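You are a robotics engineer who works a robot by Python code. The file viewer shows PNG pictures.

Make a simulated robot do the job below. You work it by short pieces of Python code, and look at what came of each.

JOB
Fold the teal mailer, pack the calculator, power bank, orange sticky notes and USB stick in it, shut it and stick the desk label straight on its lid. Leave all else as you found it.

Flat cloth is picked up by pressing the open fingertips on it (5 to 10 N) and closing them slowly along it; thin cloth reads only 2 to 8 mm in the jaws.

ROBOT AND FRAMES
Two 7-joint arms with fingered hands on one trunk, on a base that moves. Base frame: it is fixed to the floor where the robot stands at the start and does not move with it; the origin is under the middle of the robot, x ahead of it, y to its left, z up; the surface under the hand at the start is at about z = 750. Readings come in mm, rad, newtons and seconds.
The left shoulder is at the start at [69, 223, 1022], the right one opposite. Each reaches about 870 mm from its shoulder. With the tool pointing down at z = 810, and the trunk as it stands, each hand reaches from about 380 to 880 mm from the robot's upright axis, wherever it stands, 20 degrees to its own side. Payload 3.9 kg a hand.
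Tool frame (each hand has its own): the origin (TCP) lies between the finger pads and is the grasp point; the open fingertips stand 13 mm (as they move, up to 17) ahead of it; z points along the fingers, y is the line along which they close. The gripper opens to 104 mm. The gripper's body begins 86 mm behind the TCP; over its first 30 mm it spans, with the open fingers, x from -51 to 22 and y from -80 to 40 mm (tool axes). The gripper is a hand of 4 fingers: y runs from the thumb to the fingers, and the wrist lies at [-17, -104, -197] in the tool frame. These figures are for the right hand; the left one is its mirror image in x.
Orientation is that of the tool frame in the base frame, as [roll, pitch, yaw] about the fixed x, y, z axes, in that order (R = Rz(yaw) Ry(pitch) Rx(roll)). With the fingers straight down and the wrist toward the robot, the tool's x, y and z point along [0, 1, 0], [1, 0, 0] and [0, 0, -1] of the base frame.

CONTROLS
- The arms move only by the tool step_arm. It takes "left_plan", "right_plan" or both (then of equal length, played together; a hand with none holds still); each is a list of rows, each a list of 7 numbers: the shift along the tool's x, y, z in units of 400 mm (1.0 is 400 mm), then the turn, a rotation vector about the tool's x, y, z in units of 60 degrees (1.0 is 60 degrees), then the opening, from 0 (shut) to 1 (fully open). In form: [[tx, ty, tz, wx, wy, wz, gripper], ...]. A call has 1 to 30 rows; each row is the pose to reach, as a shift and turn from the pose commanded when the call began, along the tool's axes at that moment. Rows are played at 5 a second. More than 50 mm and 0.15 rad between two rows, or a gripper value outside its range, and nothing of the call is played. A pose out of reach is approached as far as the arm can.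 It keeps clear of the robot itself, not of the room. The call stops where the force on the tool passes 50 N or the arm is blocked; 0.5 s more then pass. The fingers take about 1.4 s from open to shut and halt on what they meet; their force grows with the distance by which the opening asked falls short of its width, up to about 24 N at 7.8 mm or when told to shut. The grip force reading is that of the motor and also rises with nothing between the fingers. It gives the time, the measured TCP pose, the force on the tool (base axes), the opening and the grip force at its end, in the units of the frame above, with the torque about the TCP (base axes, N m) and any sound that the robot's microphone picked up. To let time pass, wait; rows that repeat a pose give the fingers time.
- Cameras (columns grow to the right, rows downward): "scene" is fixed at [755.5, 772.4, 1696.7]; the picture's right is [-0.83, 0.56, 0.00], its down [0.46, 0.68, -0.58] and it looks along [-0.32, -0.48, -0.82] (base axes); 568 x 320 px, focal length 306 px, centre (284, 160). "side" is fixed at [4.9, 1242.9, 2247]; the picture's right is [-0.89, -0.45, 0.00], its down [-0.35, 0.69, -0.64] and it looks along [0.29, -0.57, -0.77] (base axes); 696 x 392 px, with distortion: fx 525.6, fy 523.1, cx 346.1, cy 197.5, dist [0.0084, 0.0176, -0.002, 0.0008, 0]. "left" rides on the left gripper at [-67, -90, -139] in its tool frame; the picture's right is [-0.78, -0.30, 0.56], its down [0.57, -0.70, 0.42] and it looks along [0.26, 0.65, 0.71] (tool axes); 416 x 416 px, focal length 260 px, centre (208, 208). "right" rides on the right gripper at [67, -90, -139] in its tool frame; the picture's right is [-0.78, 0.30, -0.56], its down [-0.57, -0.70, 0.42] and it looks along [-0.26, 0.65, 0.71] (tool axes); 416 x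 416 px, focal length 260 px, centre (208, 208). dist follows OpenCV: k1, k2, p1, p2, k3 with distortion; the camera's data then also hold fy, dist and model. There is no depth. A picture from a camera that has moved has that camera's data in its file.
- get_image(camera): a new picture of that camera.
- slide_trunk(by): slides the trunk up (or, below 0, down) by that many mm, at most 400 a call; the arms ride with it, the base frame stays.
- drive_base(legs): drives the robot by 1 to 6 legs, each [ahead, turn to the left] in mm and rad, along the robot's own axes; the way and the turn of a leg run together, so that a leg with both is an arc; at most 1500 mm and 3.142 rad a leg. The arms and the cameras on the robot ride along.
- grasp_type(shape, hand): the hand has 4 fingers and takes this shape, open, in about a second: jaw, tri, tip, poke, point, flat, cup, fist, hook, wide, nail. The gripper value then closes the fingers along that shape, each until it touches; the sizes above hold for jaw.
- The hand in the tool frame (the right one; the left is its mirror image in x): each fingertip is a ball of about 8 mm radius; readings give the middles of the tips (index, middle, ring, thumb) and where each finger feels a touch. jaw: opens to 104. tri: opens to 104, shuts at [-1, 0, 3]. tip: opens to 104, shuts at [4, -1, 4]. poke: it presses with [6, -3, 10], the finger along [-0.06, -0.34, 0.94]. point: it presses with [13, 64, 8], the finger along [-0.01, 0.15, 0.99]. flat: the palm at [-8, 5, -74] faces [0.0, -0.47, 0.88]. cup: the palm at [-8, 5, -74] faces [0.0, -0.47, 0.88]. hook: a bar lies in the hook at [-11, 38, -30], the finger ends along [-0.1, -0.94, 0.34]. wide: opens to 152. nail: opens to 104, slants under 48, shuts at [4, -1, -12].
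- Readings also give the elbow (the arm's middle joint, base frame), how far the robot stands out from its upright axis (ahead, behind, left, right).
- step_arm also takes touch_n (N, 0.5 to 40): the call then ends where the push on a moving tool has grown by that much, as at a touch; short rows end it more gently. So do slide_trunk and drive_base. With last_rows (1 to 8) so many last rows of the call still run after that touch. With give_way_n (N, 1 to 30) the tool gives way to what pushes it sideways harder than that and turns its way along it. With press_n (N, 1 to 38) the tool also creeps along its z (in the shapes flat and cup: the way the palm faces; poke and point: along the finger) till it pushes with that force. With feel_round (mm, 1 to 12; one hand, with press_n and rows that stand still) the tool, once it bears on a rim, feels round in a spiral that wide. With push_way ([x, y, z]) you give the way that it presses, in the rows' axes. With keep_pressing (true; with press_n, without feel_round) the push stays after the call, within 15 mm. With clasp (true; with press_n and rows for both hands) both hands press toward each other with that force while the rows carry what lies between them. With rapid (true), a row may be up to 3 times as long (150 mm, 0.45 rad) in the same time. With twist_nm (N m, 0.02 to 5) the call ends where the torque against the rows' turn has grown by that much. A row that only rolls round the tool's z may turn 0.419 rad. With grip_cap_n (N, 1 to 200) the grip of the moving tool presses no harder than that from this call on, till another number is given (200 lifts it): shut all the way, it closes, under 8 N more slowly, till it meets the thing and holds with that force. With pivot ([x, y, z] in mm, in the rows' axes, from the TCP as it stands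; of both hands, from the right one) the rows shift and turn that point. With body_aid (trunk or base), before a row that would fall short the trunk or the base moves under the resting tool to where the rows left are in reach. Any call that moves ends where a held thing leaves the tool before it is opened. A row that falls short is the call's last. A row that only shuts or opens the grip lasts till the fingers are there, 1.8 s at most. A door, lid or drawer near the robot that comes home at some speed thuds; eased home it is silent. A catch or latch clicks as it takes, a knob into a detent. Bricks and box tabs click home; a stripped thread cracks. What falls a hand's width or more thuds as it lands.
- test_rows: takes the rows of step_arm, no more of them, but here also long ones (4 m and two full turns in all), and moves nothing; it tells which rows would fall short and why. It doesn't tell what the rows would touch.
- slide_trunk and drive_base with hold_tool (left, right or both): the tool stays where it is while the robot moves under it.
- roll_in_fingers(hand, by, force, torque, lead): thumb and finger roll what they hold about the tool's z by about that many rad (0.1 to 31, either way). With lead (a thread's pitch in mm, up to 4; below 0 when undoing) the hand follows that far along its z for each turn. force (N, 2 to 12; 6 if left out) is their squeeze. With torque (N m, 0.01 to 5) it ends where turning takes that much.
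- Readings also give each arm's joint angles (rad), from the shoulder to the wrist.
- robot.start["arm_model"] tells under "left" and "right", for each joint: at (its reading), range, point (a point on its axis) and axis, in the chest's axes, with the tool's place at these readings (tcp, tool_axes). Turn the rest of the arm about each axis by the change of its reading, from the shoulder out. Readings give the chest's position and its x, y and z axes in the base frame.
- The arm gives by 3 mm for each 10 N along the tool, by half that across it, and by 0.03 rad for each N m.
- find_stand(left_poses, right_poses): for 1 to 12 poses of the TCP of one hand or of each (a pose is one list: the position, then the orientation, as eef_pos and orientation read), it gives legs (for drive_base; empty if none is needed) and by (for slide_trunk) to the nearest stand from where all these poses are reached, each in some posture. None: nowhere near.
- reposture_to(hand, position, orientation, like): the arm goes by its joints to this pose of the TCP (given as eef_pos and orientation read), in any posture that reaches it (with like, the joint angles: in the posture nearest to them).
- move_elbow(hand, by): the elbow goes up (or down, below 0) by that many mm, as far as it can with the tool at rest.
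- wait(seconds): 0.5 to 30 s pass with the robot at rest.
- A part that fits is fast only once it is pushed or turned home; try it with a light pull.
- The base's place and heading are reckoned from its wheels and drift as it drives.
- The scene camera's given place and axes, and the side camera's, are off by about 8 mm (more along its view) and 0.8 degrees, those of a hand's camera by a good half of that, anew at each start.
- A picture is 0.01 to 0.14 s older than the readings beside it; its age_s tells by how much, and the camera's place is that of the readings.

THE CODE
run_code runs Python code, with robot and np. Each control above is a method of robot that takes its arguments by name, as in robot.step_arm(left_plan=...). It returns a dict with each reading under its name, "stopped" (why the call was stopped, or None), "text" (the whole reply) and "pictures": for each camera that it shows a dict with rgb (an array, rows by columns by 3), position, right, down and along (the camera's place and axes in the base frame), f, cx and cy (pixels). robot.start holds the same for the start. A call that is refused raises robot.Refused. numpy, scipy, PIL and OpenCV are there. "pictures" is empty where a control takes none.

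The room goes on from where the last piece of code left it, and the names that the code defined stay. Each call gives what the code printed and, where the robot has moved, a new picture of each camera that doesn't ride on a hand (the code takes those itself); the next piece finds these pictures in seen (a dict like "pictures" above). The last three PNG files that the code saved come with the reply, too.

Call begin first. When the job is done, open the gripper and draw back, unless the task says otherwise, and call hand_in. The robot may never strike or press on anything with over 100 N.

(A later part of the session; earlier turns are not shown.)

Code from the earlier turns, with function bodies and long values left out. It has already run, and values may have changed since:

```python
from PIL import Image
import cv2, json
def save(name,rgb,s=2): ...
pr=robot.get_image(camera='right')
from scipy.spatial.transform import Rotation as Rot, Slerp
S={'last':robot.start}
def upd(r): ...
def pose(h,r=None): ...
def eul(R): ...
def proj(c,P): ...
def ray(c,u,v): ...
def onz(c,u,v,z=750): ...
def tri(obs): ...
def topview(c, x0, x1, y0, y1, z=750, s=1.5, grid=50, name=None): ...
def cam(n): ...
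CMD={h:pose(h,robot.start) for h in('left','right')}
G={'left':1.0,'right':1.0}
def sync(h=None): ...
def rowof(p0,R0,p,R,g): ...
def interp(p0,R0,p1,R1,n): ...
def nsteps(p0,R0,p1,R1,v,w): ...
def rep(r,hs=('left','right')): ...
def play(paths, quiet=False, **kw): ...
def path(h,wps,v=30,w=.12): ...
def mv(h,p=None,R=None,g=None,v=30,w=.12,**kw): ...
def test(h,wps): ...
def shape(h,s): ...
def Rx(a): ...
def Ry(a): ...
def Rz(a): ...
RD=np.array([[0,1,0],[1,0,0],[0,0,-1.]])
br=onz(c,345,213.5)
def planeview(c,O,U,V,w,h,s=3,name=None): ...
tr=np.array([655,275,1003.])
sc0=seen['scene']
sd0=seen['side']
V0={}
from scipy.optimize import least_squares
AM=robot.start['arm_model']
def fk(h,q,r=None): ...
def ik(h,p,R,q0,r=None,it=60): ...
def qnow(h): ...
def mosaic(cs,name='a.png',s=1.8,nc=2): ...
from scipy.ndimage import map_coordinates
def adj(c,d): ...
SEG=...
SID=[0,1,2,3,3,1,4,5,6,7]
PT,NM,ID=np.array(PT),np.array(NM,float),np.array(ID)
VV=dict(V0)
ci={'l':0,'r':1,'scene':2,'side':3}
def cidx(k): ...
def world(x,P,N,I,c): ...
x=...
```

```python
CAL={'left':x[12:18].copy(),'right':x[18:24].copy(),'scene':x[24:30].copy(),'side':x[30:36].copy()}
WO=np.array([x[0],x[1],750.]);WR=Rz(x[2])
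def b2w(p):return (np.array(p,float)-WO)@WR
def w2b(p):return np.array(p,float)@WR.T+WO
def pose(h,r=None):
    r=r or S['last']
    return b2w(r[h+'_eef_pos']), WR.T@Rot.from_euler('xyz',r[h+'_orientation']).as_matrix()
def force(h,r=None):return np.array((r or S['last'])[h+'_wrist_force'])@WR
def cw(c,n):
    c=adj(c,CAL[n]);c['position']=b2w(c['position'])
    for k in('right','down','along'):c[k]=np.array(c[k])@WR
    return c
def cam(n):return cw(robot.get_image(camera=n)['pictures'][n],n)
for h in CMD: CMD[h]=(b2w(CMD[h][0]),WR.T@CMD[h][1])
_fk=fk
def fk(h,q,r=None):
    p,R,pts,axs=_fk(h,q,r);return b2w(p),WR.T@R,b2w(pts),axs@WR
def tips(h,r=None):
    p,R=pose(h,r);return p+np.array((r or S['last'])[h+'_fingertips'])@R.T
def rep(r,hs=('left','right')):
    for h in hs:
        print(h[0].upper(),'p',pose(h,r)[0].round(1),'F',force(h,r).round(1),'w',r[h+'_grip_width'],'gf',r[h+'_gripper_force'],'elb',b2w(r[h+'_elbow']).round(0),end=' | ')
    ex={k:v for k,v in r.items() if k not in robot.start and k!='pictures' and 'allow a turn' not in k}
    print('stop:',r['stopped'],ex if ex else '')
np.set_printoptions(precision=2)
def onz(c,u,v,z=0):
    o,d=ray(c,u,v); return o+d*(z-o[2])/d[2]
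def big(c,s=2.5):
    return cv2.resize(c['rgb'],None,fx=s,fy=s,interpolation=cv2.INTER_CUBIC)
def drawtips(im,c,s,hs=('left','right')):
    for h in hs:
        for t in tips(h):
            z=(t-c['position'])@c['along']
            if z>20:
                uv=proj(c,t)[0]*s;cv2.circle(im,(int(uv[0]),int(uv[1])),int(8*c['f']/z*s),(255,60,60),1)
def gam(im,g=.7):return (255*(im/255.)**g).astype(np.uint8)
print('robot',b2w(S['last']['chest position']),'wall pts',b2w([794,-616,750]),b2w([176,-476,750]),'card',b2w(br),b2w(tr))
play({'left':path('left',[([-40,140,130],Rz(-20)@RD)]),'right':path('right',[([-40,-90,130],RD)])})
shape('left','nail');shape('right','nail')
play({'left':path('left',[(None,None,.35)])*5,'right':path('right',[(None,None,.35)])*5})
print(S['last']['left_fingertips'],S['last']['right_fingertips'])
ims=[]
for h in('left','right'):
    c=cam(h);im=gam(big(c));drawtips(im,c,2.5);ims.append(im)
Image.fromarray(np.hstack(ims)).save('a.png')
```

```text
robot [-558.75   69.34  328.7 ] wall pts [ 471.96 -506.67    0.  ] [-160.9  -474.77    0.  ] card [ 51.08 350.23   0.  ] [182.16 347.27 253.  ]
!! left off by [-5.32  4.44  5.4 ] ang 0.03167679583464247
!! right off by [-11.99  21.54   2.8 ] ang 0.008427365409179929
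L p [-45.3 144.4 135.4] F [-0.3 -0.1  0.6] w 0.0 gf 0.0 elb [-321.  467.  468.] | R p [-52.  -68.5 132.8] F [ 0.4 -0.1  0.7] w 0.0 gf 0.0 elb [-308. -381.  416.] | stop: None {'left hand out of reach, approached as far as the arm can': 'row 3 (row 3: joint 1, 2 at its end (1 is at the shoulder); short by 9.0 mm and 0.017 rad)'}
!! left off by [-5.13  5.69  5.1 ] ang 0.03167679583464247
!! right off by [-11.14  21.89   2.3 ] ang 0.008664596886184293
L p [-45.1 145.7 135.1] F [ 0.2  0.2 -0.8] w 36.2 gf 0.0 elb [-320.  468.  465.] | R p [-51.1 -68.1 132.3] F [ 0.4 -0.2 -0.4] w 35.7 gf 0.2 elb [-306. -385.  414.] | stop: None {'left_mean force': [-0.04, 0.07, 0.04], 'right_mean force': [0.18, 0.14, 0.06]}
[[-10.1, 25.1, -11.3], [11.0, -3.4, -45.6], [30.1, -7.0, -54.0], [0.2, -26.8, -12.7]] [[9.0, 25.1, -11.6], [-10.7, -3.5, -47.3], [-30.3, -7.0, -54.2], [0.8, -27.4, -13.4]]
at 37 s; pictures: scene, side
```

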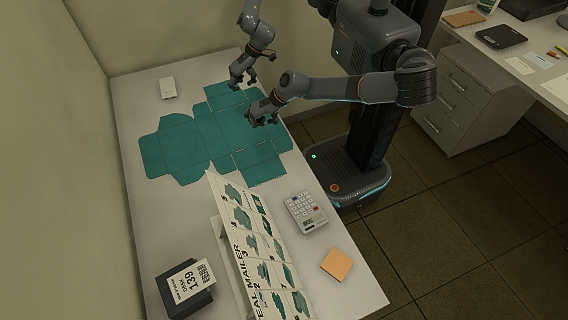

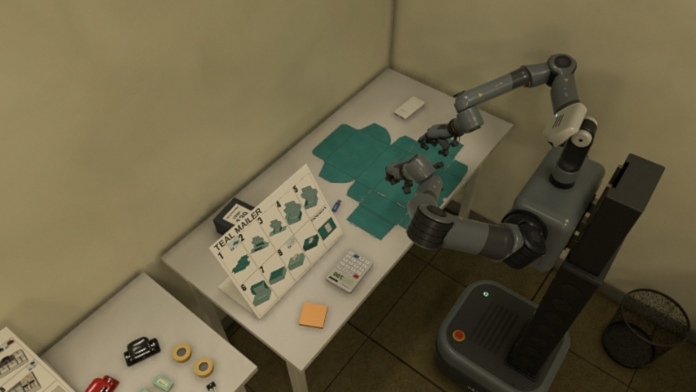

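```python
def play(paths,quiet=False,**kw):
    n=max(len(v) for v in paths.values())
    paths={h:v+[v[-1]]*(n-len(v)) for h,v in paths.items()}
    for i in range(0,n,30):
        a={h+'_plan':[rowof(*CMD[h],*q) for q in v[i:i+30]] for h,v in paths.items()}
        r=upd(robot.step_arm(**a,**kw))
        short=any('out of reach' in k or 'short' in k for k in r)
        for h,v in paths.items():
            q=v[i:i+30][-1]; G[h]=q[2]
            if r['stopped'] or short or 'press_n' in kw or 'give_way_n' in kw: sync(h)
            else:
                CMD[h]=(np.array(q[0],float),q[1])
                e=np.linalg.norm(pose(h)[0]-q[0])
                if e>5: print('!!',h,'off by',pose(h)[0]-q[0], 'ang',Rot.from_matrix(pose(h)[1].T@q[1]).magnitude())
        if r['stopped'] or short: break
    r['short']=short
    if not quiet or r['stopped'] or short: rep({k:v for k,v in r.items() if k!='short'},tuple(paths))
    return r
sync()
save('a.png',np.hstack(ims),.75)
def sols(h,p,R,dz=0,n=40,dxy=(0,0)):
    lo,hi=np.array(AM[h]['range']).T;out=[];rng=np.random.default_rng(0)
    p=np.array(p,float)-[dxy[0],dxy[1],dz]
    for _ in range(n):
        q,e=ik(h,p,R,lo+(hi-lo)*(.15+.7*rng.random(7)),it=40)
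        if e<2e-3: out.append((min((q-lo).min(),(hi-q).min()),q,fk(h,q)[2][3]+[dxy[0],dxy[1],dz]))
    return sorted(out,key=lambda t:-t[0])
print(qnow('left'),qnow('right'))
for dz in(0,120):
  for h,p,R in(('left',[-40,100,20],RD),('left',[0,200,60],Rz(-90)@RD),('right',[0,-200,60],Rz(90)@RD),('right',[-40,-60,20],RD)):
    print(dz,h,p)
    for s_ in sols(h,p,R,dz,16)[:4]:print('   ',round(s_[0],2),s_[1],s_[2].round(0))
```

```text
[-1.16  2.56  1.1   2.21  1.05 -0.69  1.33] [ 1.51  1.41 -1.42  2.14 -2.    1.12 -1.92]
0 left [-40, 100, 20]
    0.42 [ 0.54  0.52 -0.94  2.04  0.16 -1.58  1.15] [-319.  402.  116.]
    0.38 [ 1.03  0.82 -1.11  1.9  -2.48  1.37 -1.87] [-242.  445.  255.]
    0.35 [ 1.88  0.76 -2.21  2.14  0.68 -0.92  2.2 ] [-211.  373.  447.]
    0.13 [ 0.66  0.61 -0.72  1.93 -2.74  1.54 -2.18] [-291.  424.  155.]
0 left [0, 200, 60]
    1.04 [ 1.27  1.1  -1.51  1.41 -0.81  0.97  1.78] [-261.  490.  337.]
    0.81 [ 0.95  0.98 -0.98  1.36 -1.2   1.19  1.92] [-273.  487.  264.]
    0.69 [ 0.82  0.88 -0.74  1.34 -1.39  1.32  1.96] [-279.  475.  227.]
    0.64 [ 0.79  0.84 -0.66  1.34 -1.45  1.36  1.96] [-280.  470.  216.]
0 right [0, -200, 60]
    0.65 [ 0.76  1.18 -0.81  1.26 -1.11  1.35  1.64] [-316. -388.  270.]
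    0.55 [ 0.61  1.09 -0.45  1.63  1.8  -1.46 -1.1 ] [-326. -383.  237.]
    0.46 [ 0.56  0.99 -0.33  1.63  1.7  -1.54 -1.08] [-327. -372.  212.]
    0.38 [ 0.57  0.89 -0.27  1.23 -1.55  1.62  1.7 ] [-317. -354.  195.]
0 right [-40, -60, 20]
    0.41 [ 0.69  1.08 -0.8   2.04 -2.45  1.28 -2.09] [-314. -376.  239.]
    0.13 [ 0.29  0.66 -0.32  2.07 -2.73  1.49 -2.51] [-372. -316.  114.]
    0.12 [ 0.29  0.65 -0.31  2.07 -2.74  1.49 -2.52] [-373. -314.  112.]
    0.05 [ 0.03 -0.35 -0.23  2.04 -0.43 -1.47  0.06] [-451.  -46.   60.]
120 left [-40, 100, 20]
    0.64 [ 0.21  0.24 -0.82  1.74 -0.19 -1.29  0.93] [-407.  339.  173.]
    0.44 [ 1.46  0.65 -2.13  1.88  0.42 -0.98  2.19] [-196.  378.  443.]
    0.11 [ 0.79  0.68 -1.12  1.72 -2.75  1.22 -1.9 ] [-272.  427.  299.]
    0.1 [ 0.76  0.67 -1.09  1.73 -2.76  1.23 -1.92] [-276.  427.  294.]
120 left [0, 200, 60]
    0.93 [ 0.81  0.83 -1.01  1.17 -1.26  1.08  1.74] [-278.  463.  329.]
    0.76 [ 0.66  0.7  -0.68  1.15 -1.55  1.25  1.76] [-294.  444.  287.]
    0.76 [ 0.66  0.69 -0.68  1.15 -1.55  1.25  1.76] [-295.  443.  286.]
    0.75 [ 0.62  0.71 -0.67  1.56  1.46 -1.26 -0.99] [-304.  449.  282.]
120 right [0, -200, 60]
    0.76 [ 0.65  1.   -0.84  1.07 -1.18  1.24  1.46] [-312. -363.  336.]
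    0.59 [ 0.48  0.85 -0.42  1.45  1.57 -1.42 -1.27] [-332. -347.  290.]
    0.49 [ 0.48  0.73 -0.25  1.04 -1.7   1.51  1.5 ] [-325. -324.  271.]
    0.47 [ 1.18  1.18 -1.56  1.41  2.39 -0.93 -1.51] [-273. -365.  446.]
120 right [-40, -60, 20]
    0.13 [ 0.47  0.89 -0.81  1.86 -2.73  1.11 -2.13] [-341. -352.  288.]
    0.12 [ 0.44  0.88 -0.78  1.86 -2.74  1.12 -2.16] [-346. -350.  281.]
    0.06 [-0.11 -0.34 -0.19  1.82 -0.41 -1.12  0.08] [-487.  -51.  177.]
    0.05 [ 0.29  0.75 -0.6   1.86 -2.81  1.16 -2.33] [-377. -331.  244.]
at 37 s; pictures: a.png
```

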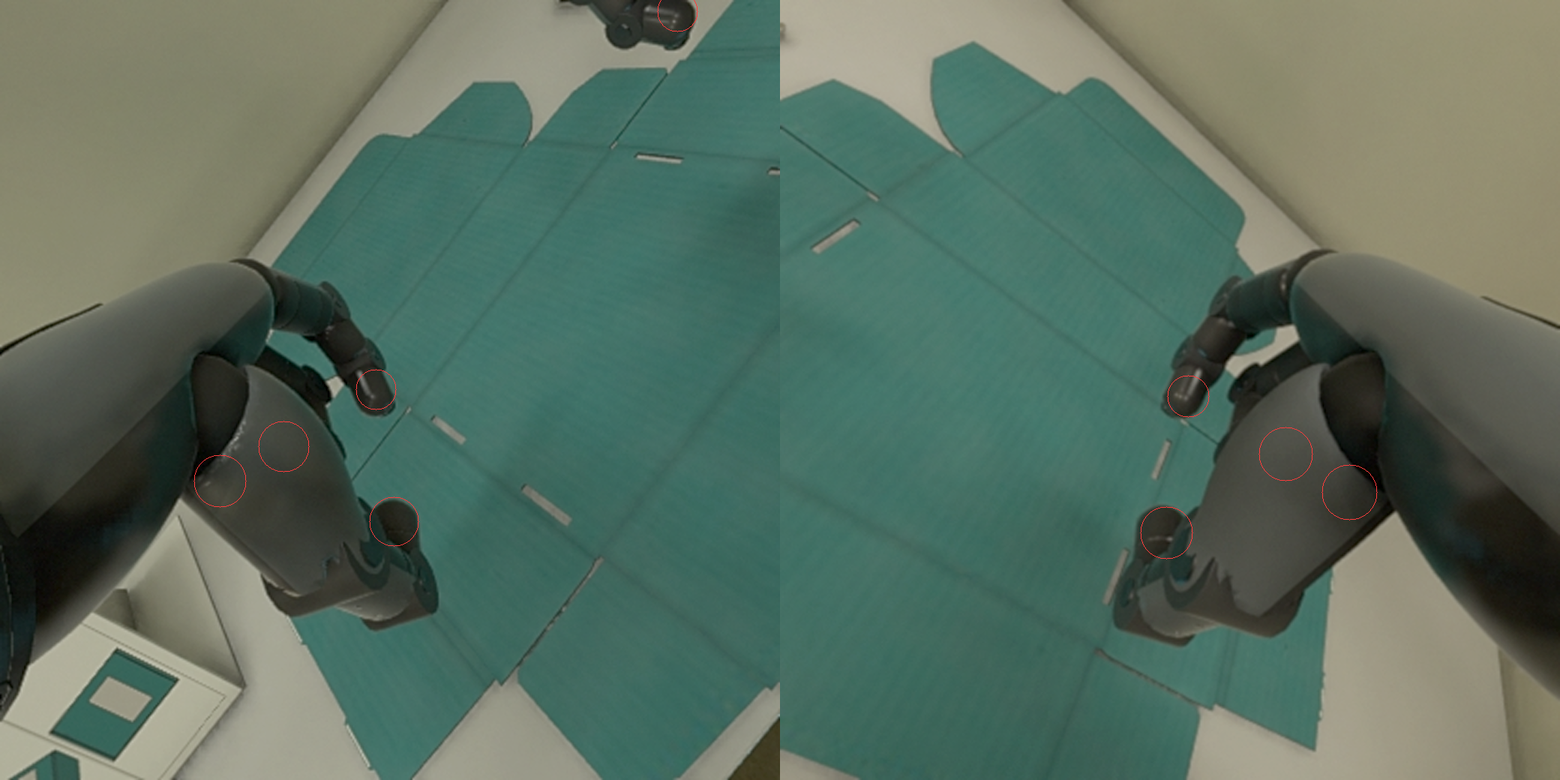

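```python
def repost(h,p,R,like):
    r=upd(robot.reposture_to(hand=h,position=w2b(p).tolist(),orientation=eul(WR@R),like=[float(a) for a in like]));sync(h);rep(r,(h,));print(qnow(h));return r
def trunk(by,**kw):
    r=upd(robot.slide_trunk(by=by,**kw));sync();rep(r);return r
trunk(110)
for h,p in(('left',[-20,230,260]),('right',[-20,-90,260])):
    q,e=ik(h,p,RD,[.6,.5,-.94,2.0,.16,-1.58,1.15]);print(h,q,e,fk(h,q)[2][3])
    qs=np.linspace(qnow(h),q,8);print(np.array([np.r_[fk(h,a)[0],fk(h,a)[2][3],fk(h,a)[2][5]] for a in qs]).round(0))
```

```text
L p [-44.9 145.3 243.8] F [-0.2 -0.3  0.2] w 36.2 gf 0.1 elb [-323.  468.  578.] | R p [-50.5 -69.6 242.3] F [ 0.2 -0.2 -0.4] w 35.7 gf 0.0 elb [-305. -381.  525.] | stop: None 
left [ 0.55  0.78 -0.49  2.26  0.56 -1.72  0.92] 0.0001855264942458697 [-322.74  472.3   275.92]
[[ -44.  146.  246. -318.  468.  579. -134.  201.  442.]
 [   5.  299.  310. -384.  512.  590. -127.  294.  490.]
 [   1.  425.  351. -444.  549.  564. -141.  376.  516.]
 [ -24.  502.  349. -481.  574.  508. -159.  434.  512.]
 [ -38.  517.  311. -485.  583.  433. -163.  453.  485.]
 [ -32.  466.  268. -453.  570.  360. -147.  426.  455.]
 [ -18.  363.  247. -394.  533.  303. -127.  353.  442.]
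 [ -20.  230.  260. -323.  472.  276. -124.  247.  457.]]
right [ 0.52  0.8  -0.47  2.28  0.56 -1.72  0.93] 0.00031130758634848244 [-319.78 -334.23  275.36]
[[ -50.  -68.  243. -305. -381.  525. -155.  -86.  439.]
 [-116.   95.  295. -287. -375.  497. -173.  -56.  448.]
 [-139.  176.  424. -275. -369.  465. -184.  -39.  464.]
 [ -89.  159.  539. -270. -363.  428. -184.  -35.  480.]
 [  -2.   80.  564. -271. -357.  389. -174.  -42.  491.]
 [  59.   -6.  489. -280. -350.  350. -157.  -59.  492.]
 [  52.  -63.  367. -296. -343.  312. -139.  -81.  480.]
 [ -20.  -90.  260. -320. -334.  275. -124. -107.  457.]]
at 39 s; pictures: scene, side
```

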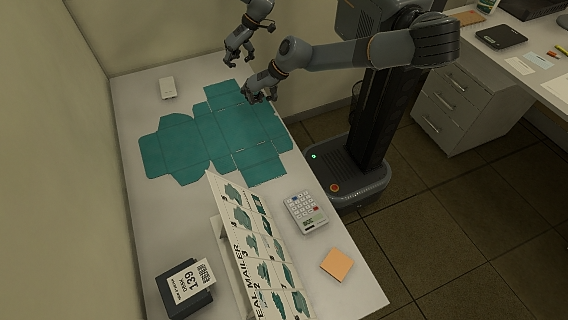

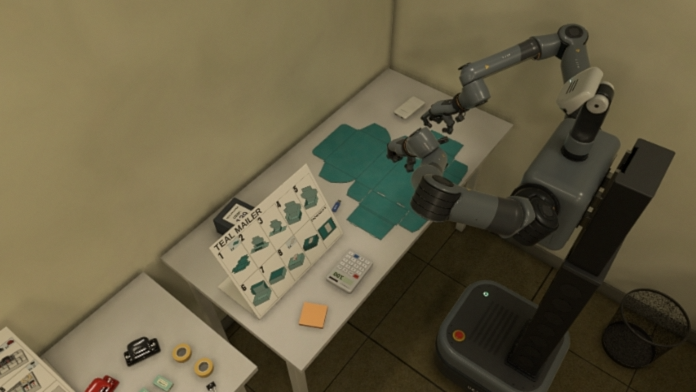

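```python
repost('left',[-30,390,260],RD,[.5,.8,-.4,2.2,.3,-1.7,.9])
repost('right',[-20,-90,260],RD,[.52,.8,-.47,2.28,.56,-1.72,.93])
```

```text
L p [-29.8 390.4 259.4] F [0.8 0.1 1.1] w 36.3 gf 0.1 elb [-424.  551.  318.] | stop: None 
[ 0.19  1.12 -0.07  2.25  0.87 -1.44  0.68]
R p [-19.7 -90.5 260.3] F [-0.2  0.4 -0.1] w 35.2 gf 0.2 elb [-321. -364.  315.] | stop: None 
[ 0.59  0.97 -0.56  2.29  0.67 -1.62  1.05]
at 47 s; pictures: scene, side
```

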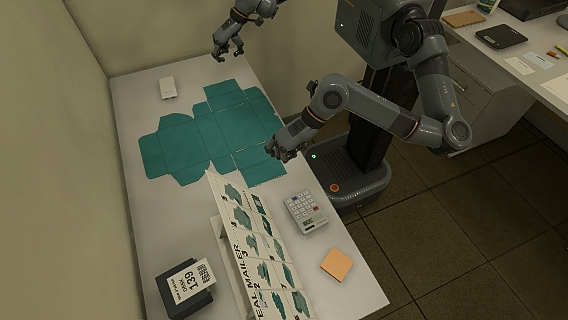

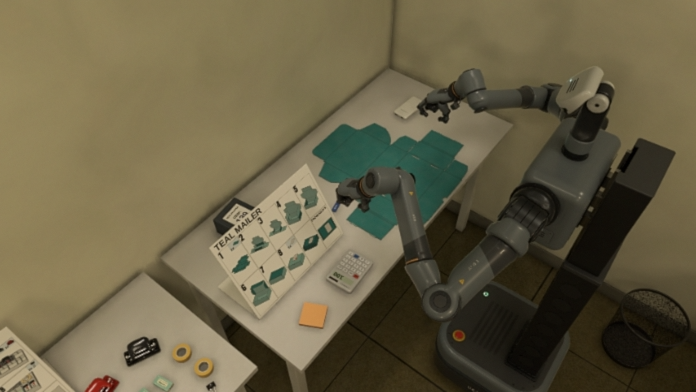

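```python
mv('left',[20,170,200],Rz(-70)@RD)
mv('right',[-60,-90,150],RD)
shape('left','jaw')
mv('left',[30,60,90],Rz(-90)@RD,0)
mv('left',g=0)
print(S['last']['left_fingertips'],qnow('left'),qnow('right'))
c=cam('left');im=gam(big(c,3.5),.55);drawtips(im,c,3.5);Image.fromarray(im).save('a.png')
c=cam('right');im=gam(big(c,2.5),.55);drawtips(im,c,2.5);Image.fromarray(im).save('b.png')
```

```text
L p [ 18.5 168.2 200.6] F [ 0.1  0.1 -0.5] w 36.3 gf 0.0 elb [-285.  461.  304.] | stop: None 
R p [-60.4 -89.4 148. ] F [-0.8 -0.5 -0.2] w 35.2 gf 0.0 elb [-379. -376.  282.] | stop: None 
L p [28.8 58.6 90.1] F [-0.4 -0.5  0.5] w 25.9 gf 0.1 elb [-250.  365.  287.] | stop: None 
L p [29.  58.5 90. ] F [ 0.3 -0.5 -0.2] w 2.5 gf 0.1 elb [-247.  363.  282.] | stop: None {'left_mean force': [-0.19, 0.09, -0.01], 'right_mean force': [-0.05, 0.0, 0.19]}
[[-6.7, 5.9, 3.8], [11.1, 6.4, 4.2], [29.6, 5.6, 1.1], [-0.4, -13.7, 3.2]] [ 0.85  0.44 -0.78  1.4   1.35 -1.23 -0.8 ] [ 0.33  0.97 -0.72  2.33  0.36 -1.43  1.12]
at 54 s; pictures: scene, side, a.png, b.png
```

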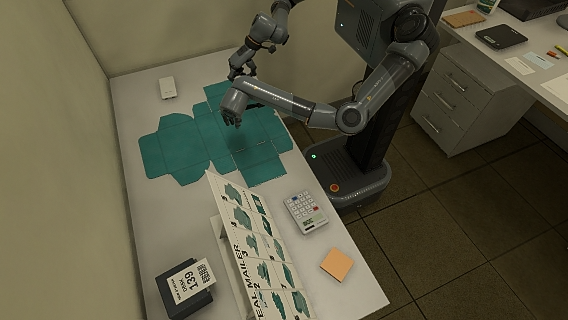

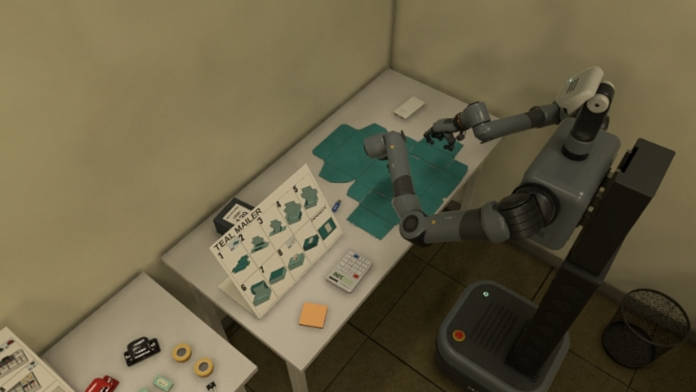

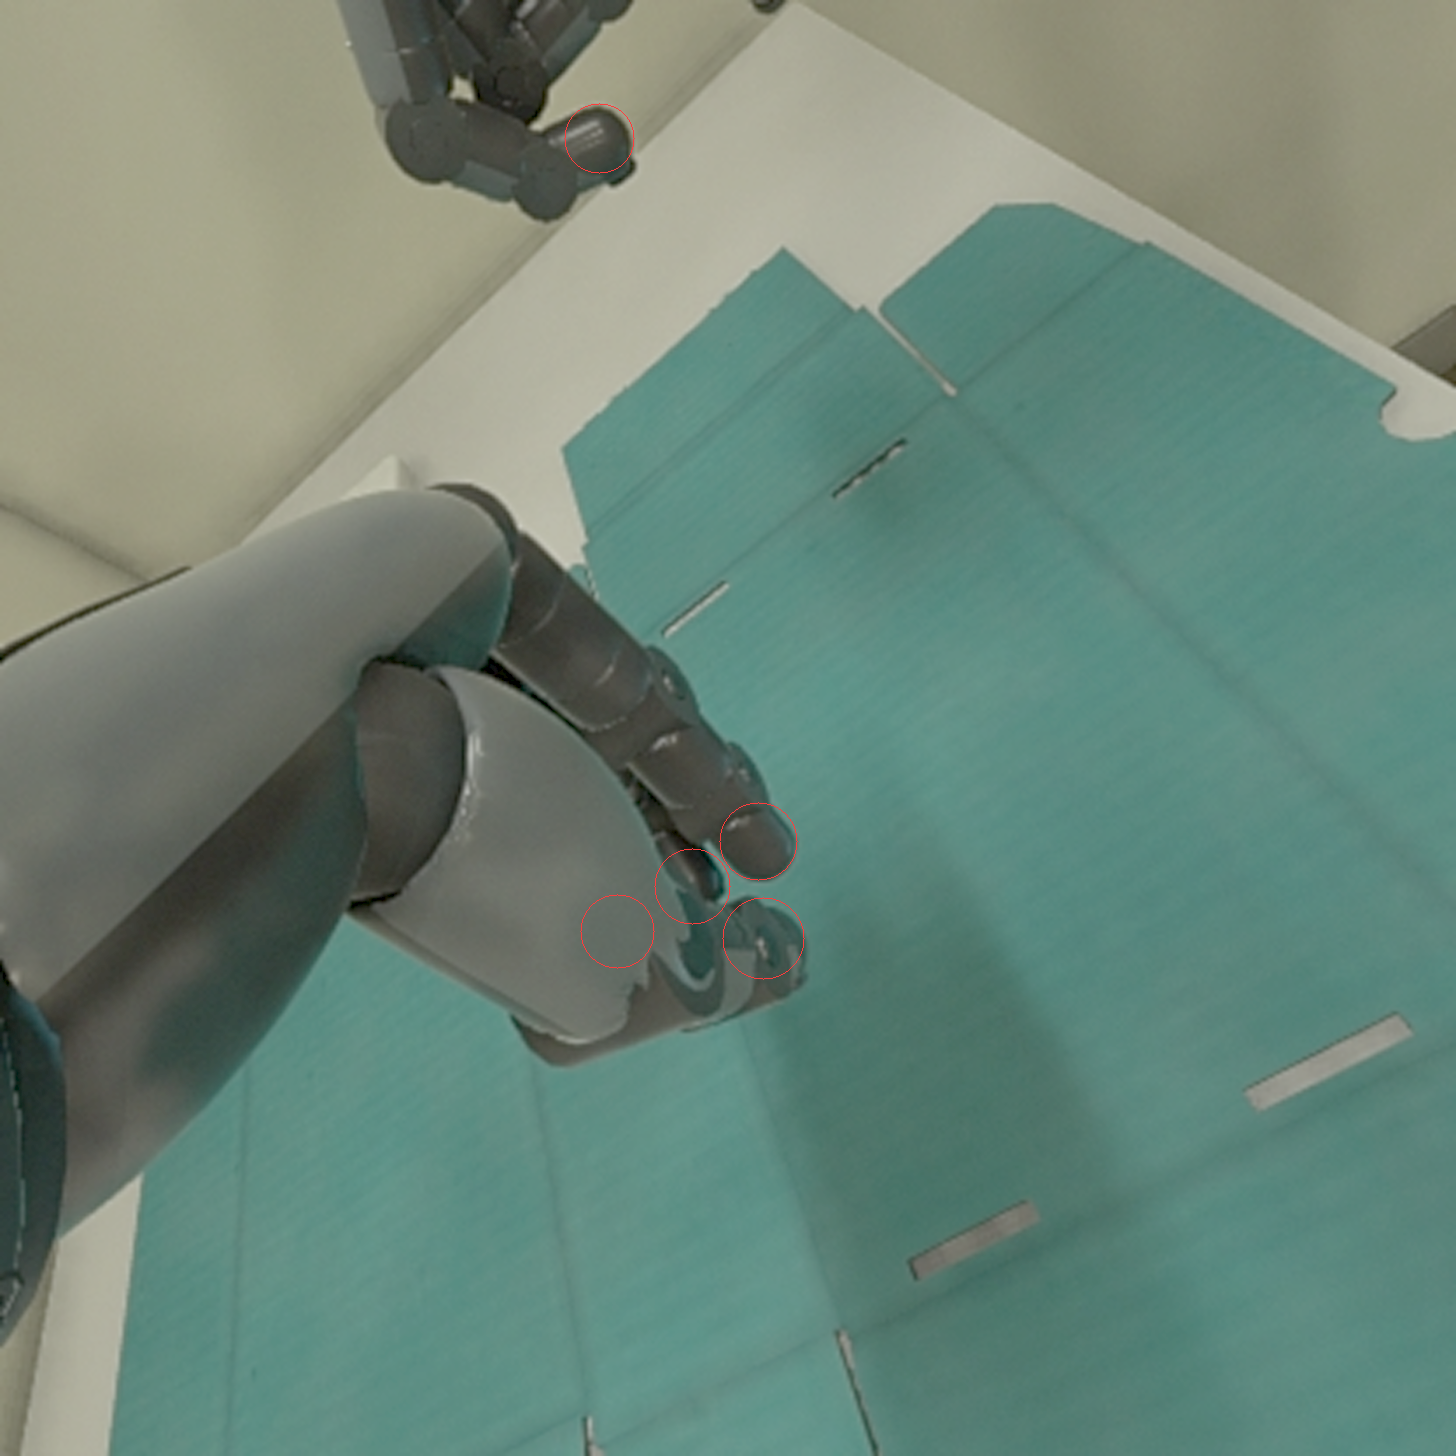

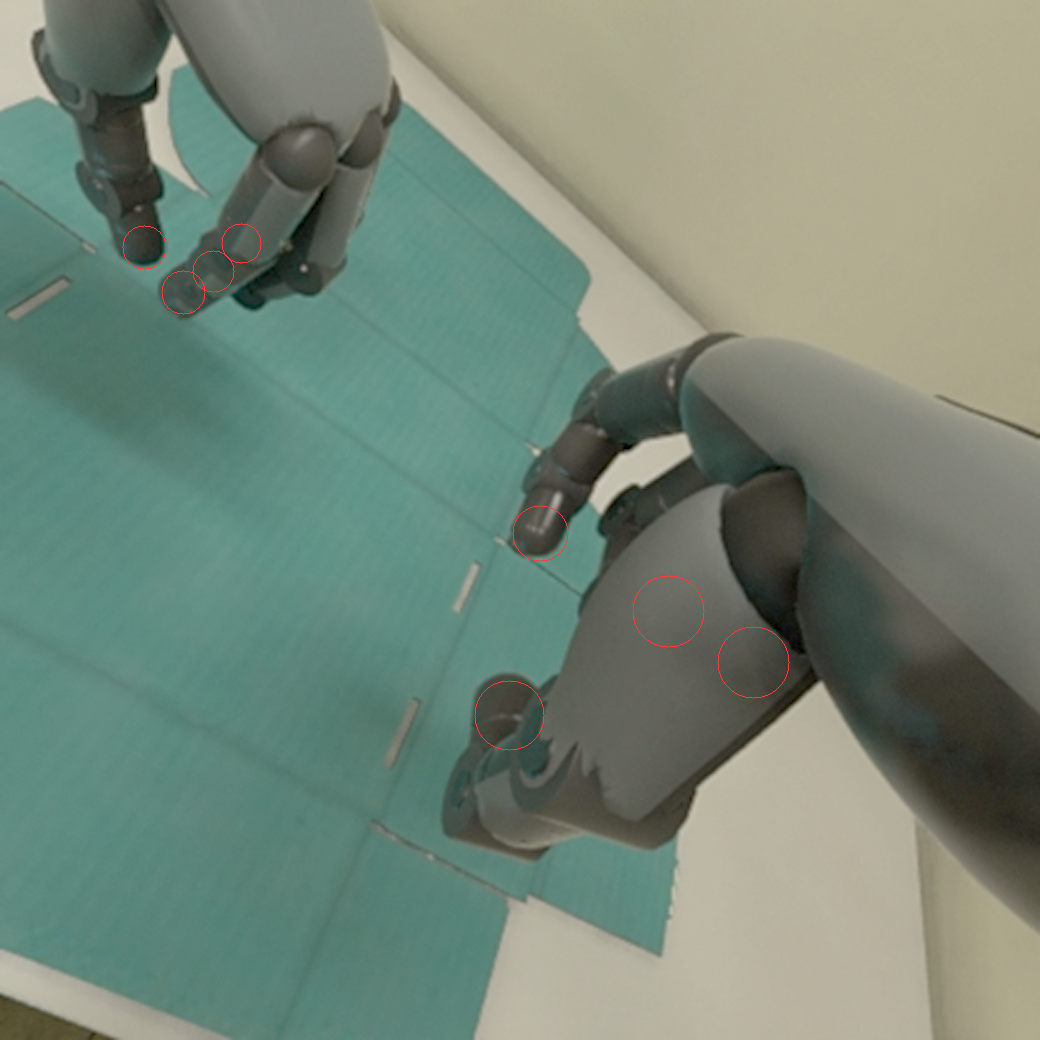

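```python
mv('right',[-100,-110,150],RD)
mv('left',[45,30,30])
r=mv('left',[45,30,5],v=3,touch_n=3); print(r['text']); print(tips('left'))
```

```text
R p [ -99.3 -109.9  148.5] F [ 0.8 -0.6  0.5] w 35.2 gf 0.0 elb [-419. -397.  301.] | stop: None 
L p [43.5 28.1 31.1] F [-0.6 -0.1  0.5] w 0.2 gf 24.1 elb [-240.  313.  280.] | stop: None 
L p [44.1 28.9 15.6] F [-0.3 -0.1  0.6] w 0.2 gf 23.9 elb [-240.  308.  280.] | stop: stopped in row 8 (left hand): the force on the tool changed by as much as was asked; the commanded pose now lies on the row's line, as far along as the tool got {'stopped in row 8 (left hand)': "the force on the tool changed by as much as was asked; the commanded pose now lies on the row's line, as far along as the tool got"}
t: 58.5
left_eef_pos: [464.4, -15.0, 765.6]
left_orientation: [3.136, 0.001, -0.172]
left_wrist_force: [-0.3, -0.1, 0.6]
left_ft_torque: [-0.02, -0.01, -0.02]
left_grip_width: 0.2
left_gripper_force: 23.9
left_shape: jaw
left_fingertips: [[-6.9, 3.1, 3.7], [10.7, 2.6, 3.3], [29.5, 4.3, 0.3], [-0.4, -3.4, 1.6]]
left_joint angles: [0.89, 0.248, -0.833, 1.049, 1.335, -1.112, -0.967]
left_elbow: [232.2, 309.1, 1029.5]
right_eef_pos: [299.1, -127.1, 899.7]
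right_orientation: [-3.141, 0.0, 1.397]
right_wrist_force: [1.0, 0.2, 0.2]
right_ft_torque: [0.02, 0.01, 0.0]
right_grip_width: 35.2
right_gripper_force: 0.0
right_shape: nail
right_fingertips: [[9.0, 25.1, -11.6], [-10.7, -3.5, -47.3], [-30.3, -7.0, -54.2], [0.8, -27.4, -13.4]]
right_joint angles: [0.182, 1.094, -0.665, 2.463, 0.342, -1.389, 1.155]
right_elbow: [-61.9, -356.5, 1046.6]
left joints allow a turn about the tool's z of: [0.349, -2.269]
trunk travel left (down, up): [-642.0, 298.0]
robot x, y, heading: [-120.5, 125.8, -0.154]
stands out: [667.0, 240.0, 314.0, 541.0]
chest position: [-121.8, 126.3, 1188.7]
chest axes: [[0.9873, -0.1587, 0.0], [0.1587, 0.9873, 0.0001], [0.0, -0.0001, 1.0]]
stopped in row 8 (left hand): the force on the tool changed by as much as was asked; the commanded pose now lies on the row's line, as far along as the tool got
[[37.23 25.75 11.92]
 [54.83 26.26 12.3 ]
 [73.64 24.58 15.29]
 [43.73 32.26 13.98]]
at 59 s; pictures: scene, side
```

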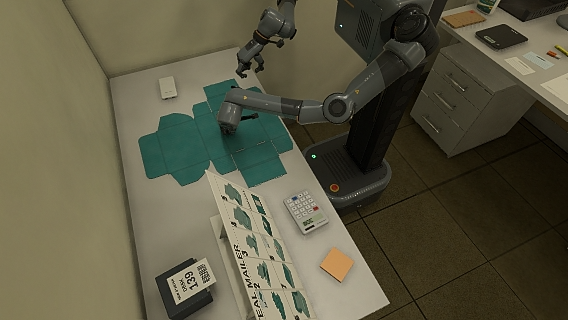

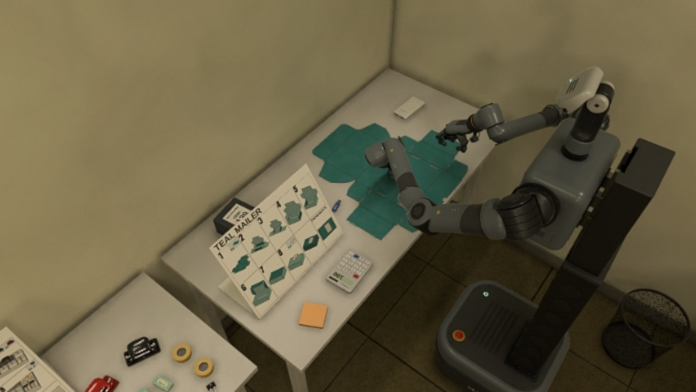

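```python
def hold(h,n=3,g=None): return [(CMD[h][0],CMD[h][1],G[h] if g is None else g)]*n
p=CMD['left'][0]
r=play({'left':hold('left',4)+path('left',[(p+[-28,0,0],)],v=4)},press_n=6,keep_pressing=True); print(r['text'][-600:])
c=cam('right');topview(c,-220,200,-320,220,z=2,s=2.5,name='a.png');
```

```text
L p [18.2 28.1 14.5] F [ 2.7 -0.2  7.8] w 0.2 gf 24.3 elb [-257.  333.  261.] | stop: None {'left_still pressing with': 6}
_grip_width: 35.2
right_gripper_force: 0.0
right_shape: nail
right_fingertips: [[9.0, 25.1, -11.6], [-10.7, -3.5, -47.3], [-30.3, -7.0, -54.2], [0.8, -27.4, -13.4]]
right_joint angles: [0.182, 1.094, -0.665, 2.461, 0.342, -1.389, 1.155]
right_elbow: [-61.9, -356.5, 1046.6]
left joints allow a turn about the tool's z of: [0.524, -2.094]
trunk travel left (down, up): [-642.0, 298.0]
robot x, y, heading: [-120.5, 125.8, -0.154]
stands out: [640.0, 240.0, 337.0, 541.0]
chest position: [-122.1, 126.6, 1188.8]
chest axes: [[0.9873, -0.1587, 0.0004], [0.1587, 0.9873, -0.0001], [-0.0004, 0.0002, 1.0]]
at 61 s; pictures: scene, side, a.png
```

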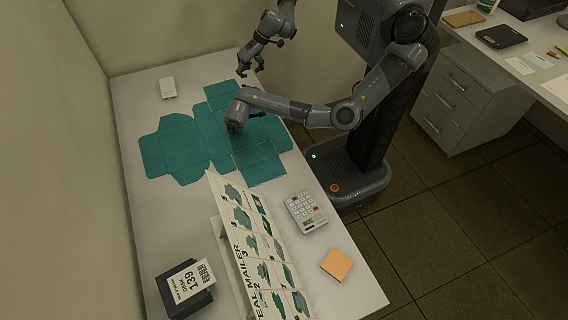

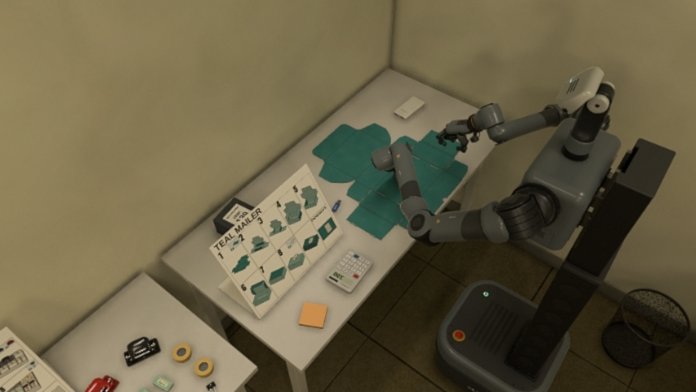

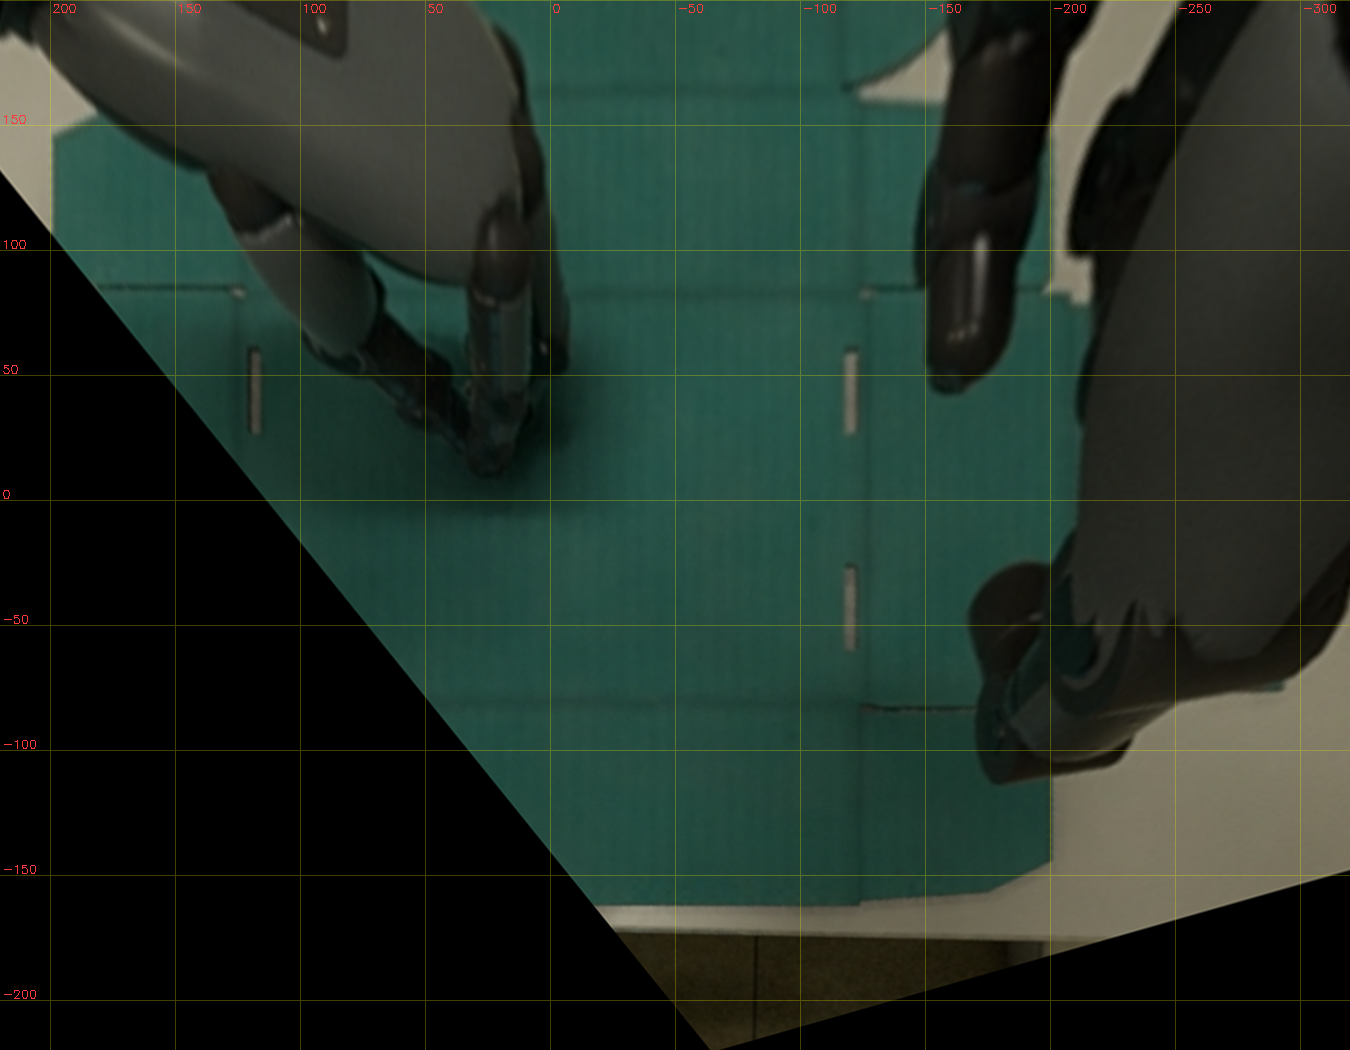

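```python
mv('left',[18,28,40])
trunk(50)
mv('left',[25,60,22])
def press(h,n=8,rows=5):
    return play({h:hold(h,rows)},press_n=n,keep_pressing=True)
press('left',9)
RT=Ry(-7)@RD
print(RT)
mv('right',[-120,-70,100],RT,.42)
mv('right',g=.42)
def tipT(h,i):return np.array(S['last'][h+'_fingertips'][i])
print(S['last']['right_fingertips'])
def at(h,i,P,R): return np.array(P,float)-R@tipT(h,i)
mv('right',at('right',3,[-175,-70,22],RT),RT);print(tips('right'),qnow('right'))
c=cam('right');im=gam(big(c,2.5),.55);drawtips(im,c,2.5);Image.fromarray(im).save('b.png')
c=cam('left');im=gam(big(c,2.5),.55);drawtips(im,c,2.5);Image.fromarray(im).save('a.png')
```

```text
L p [15.  29.  38.4] F [ 0.1 -0.3  0.1] w 0.2 gf 23.8 elb [-255.  340.  265.] | stop: None 
L p [15.4 28.4 86. ] F [0.1 0.2 0. ] w 0.2 gf 24.2 elb [-253.  336.  311.] | R p [ -99.5 -109.3  197.6] F [-0.3 -0.1 -0.2] w 35.2 gf 0.1 elb [-418. -399.  349.] | stop: None 
L p [24.4 60.8 23.2] F [ 0.5 -0.1  0. ] w 0.2 gf 23.9 elb [-263.  328.  307.] | stop: None 
L p [24.7 59.7 16.9] F [-0.7  1.4 10.5] w 0.2 gf 24.0 elb [-259.  322.  303.] | stop: None {'left_mean force': [-0.01, 0.61, 3.31], 'left_still pressing with': 9, 'right_mean force': [-0.08, -0.01, 0.04]}
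[[ 0.    0.99  0.12]
 [ 1.    0.    0.  ]
 [ 0.    0.12 -0.99]]
R p [-119.   -68.9  102.5] F [ 0.3 -0.6  0.5] w 43.0 gf 0.0 elb [-448. -367.  297.] | stop: None {'left_still pressing with': 9}
R p [-119.5  -70.7  102.3] F [-0.2 -0.1 -0.8] w 43.0 gf 0.1 elb [-445. -369.  296.] | stop: None {'left_mean force': [-1.14, 1.72, 9.25], 'left_still pressing with': 9, 'right_mean force': [0.01, -0.07, 0.29]}
[[10.2, 28.8, -11.4], [-10.7, -3.5, -47.3], [-30.3, -7.0, -54.2], [0.3, -30.5, -12.7]]
R p [-143.8  -70.2   14.3] F [ 0.2  0.2 -0.2] w 43.3 gf 0.1 elb [-472. -355.  279.] | stop: None {'left_still pressing with': 9}
[[-116.64  -60.06   29.11]
 [-153.06  -80.95   60.83]
 [-157.38 -100.54   67.25]
 [-175.66  -69.94   23.21]] [-0.02  0.85 -1.03  2.04 -0.4  -1.02  1.42]
at 68 s; pictures: scene, side, b.png, a.png
```

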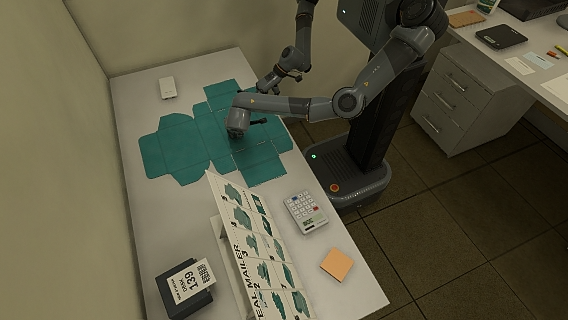

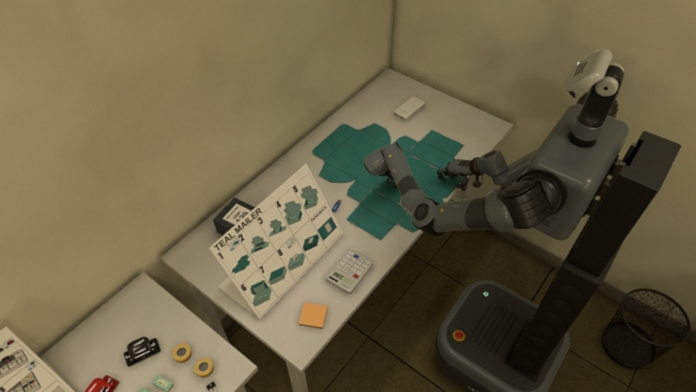

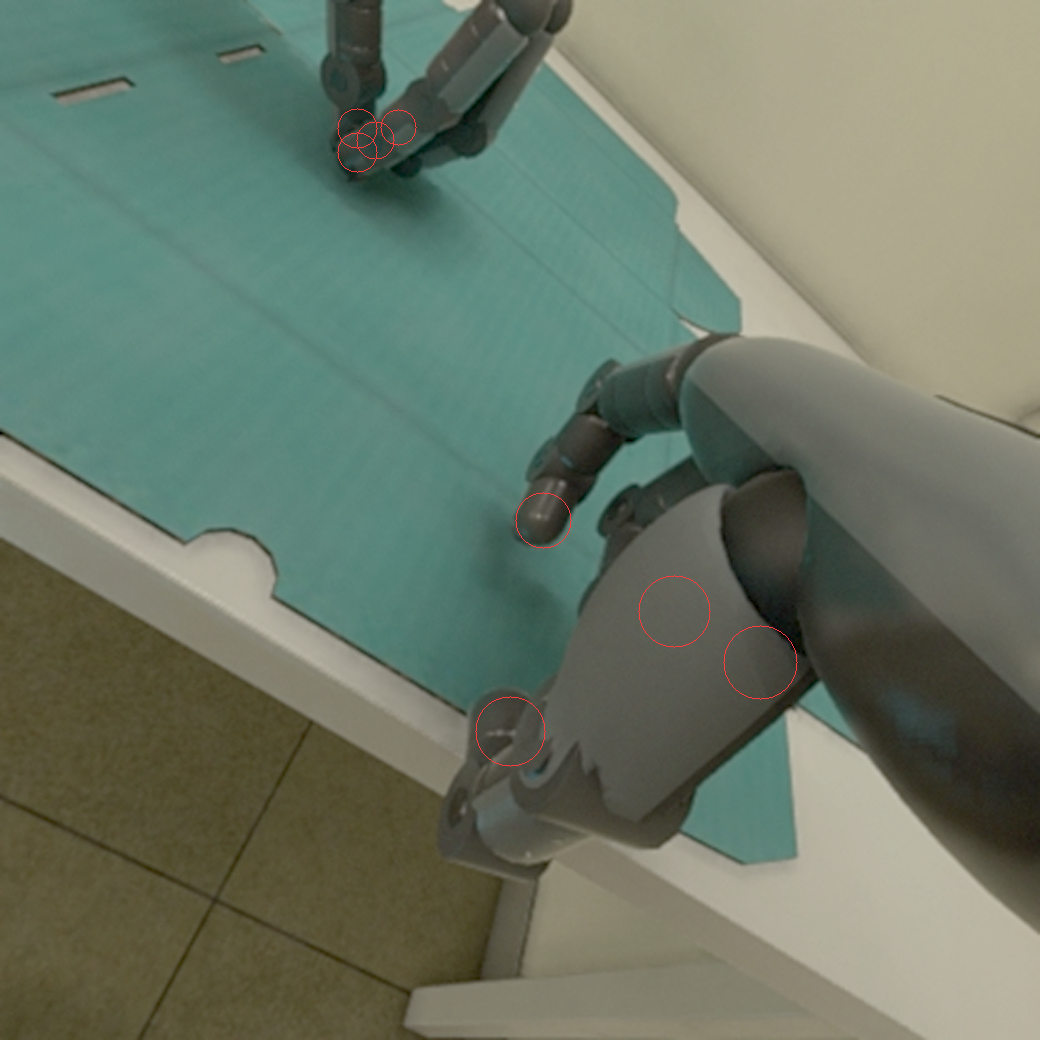

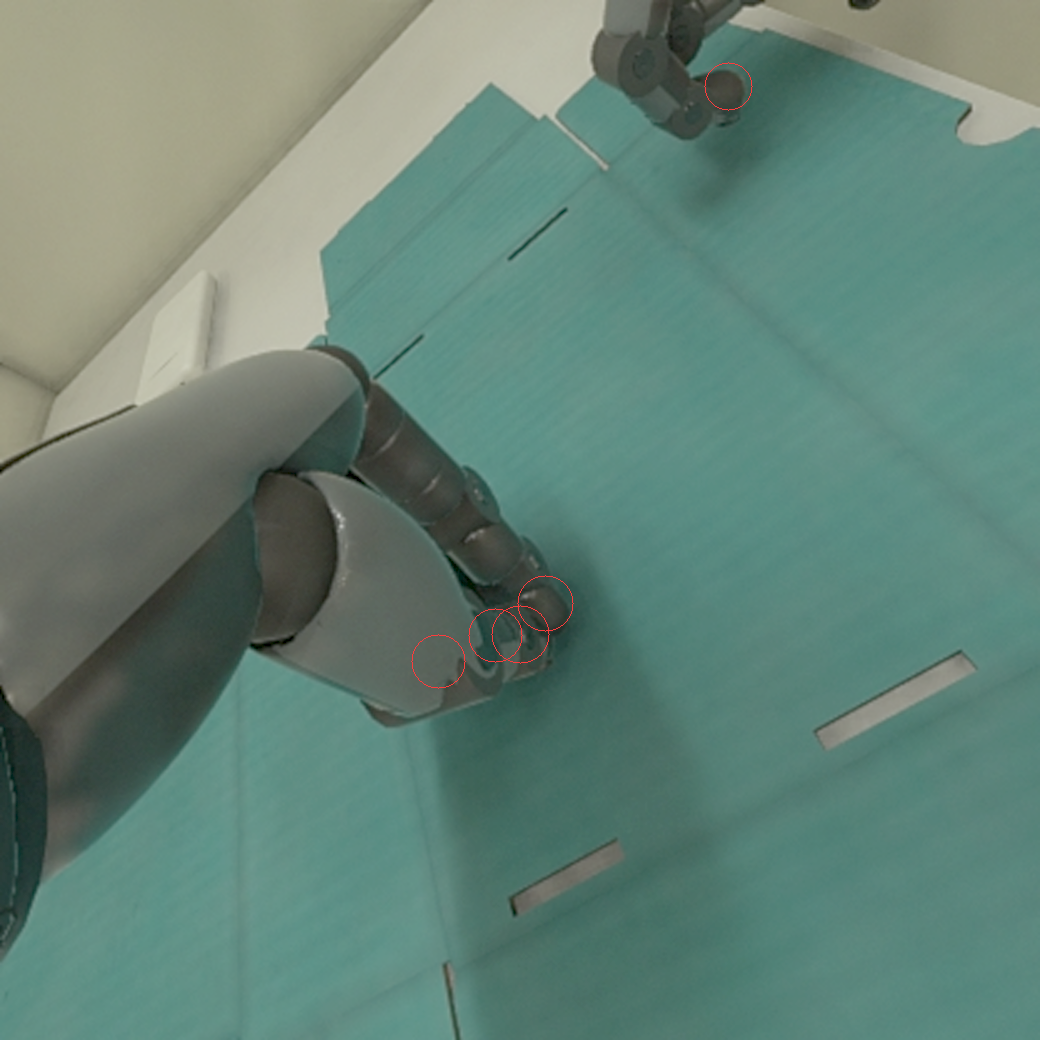

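```python
def look(hs=('left','right'),s=1.9,name='a.png',g=.6,model=None):
    ims=[];cs=[]
    for h in hs:
        c=cam(h);im=gam(big(c,s),g);drawtips(im,c,s)
        if model is not None: drawmodel(im,c,s,model)
        ims.append(im);cs.append(c)
    Image.fromarray(np.hstack(ims)).save(name);return cs
p=CMD['right'][0]
r=mv('right',p+[1,0,-19],v=1.5,touch_n=2); print(tips('right')[[0,3]])
look();
```

```text
R p [-142.7  -69.7    0. ] F [-0.   0.1 -0.1] w 43.3 gf 0.1 elb [-474. -349.  272.] | stop: stopped in row 13 (right hand): the force on the tool changed by as much as was asked; the commanded pose now lies on the row's line, as far along as the tool got {'left_still pressing with': 9, 'stopped in row 13 (right hand)': "the force on the tool changed by as much as was asked; the commanded pose now lies on the row's line, as far along as the tool got"}
[[-115.51  -59.56   14.81]
 [-174.53  -69.44    8.91]]
at 72 s; pictures: scene, side, a.png
```

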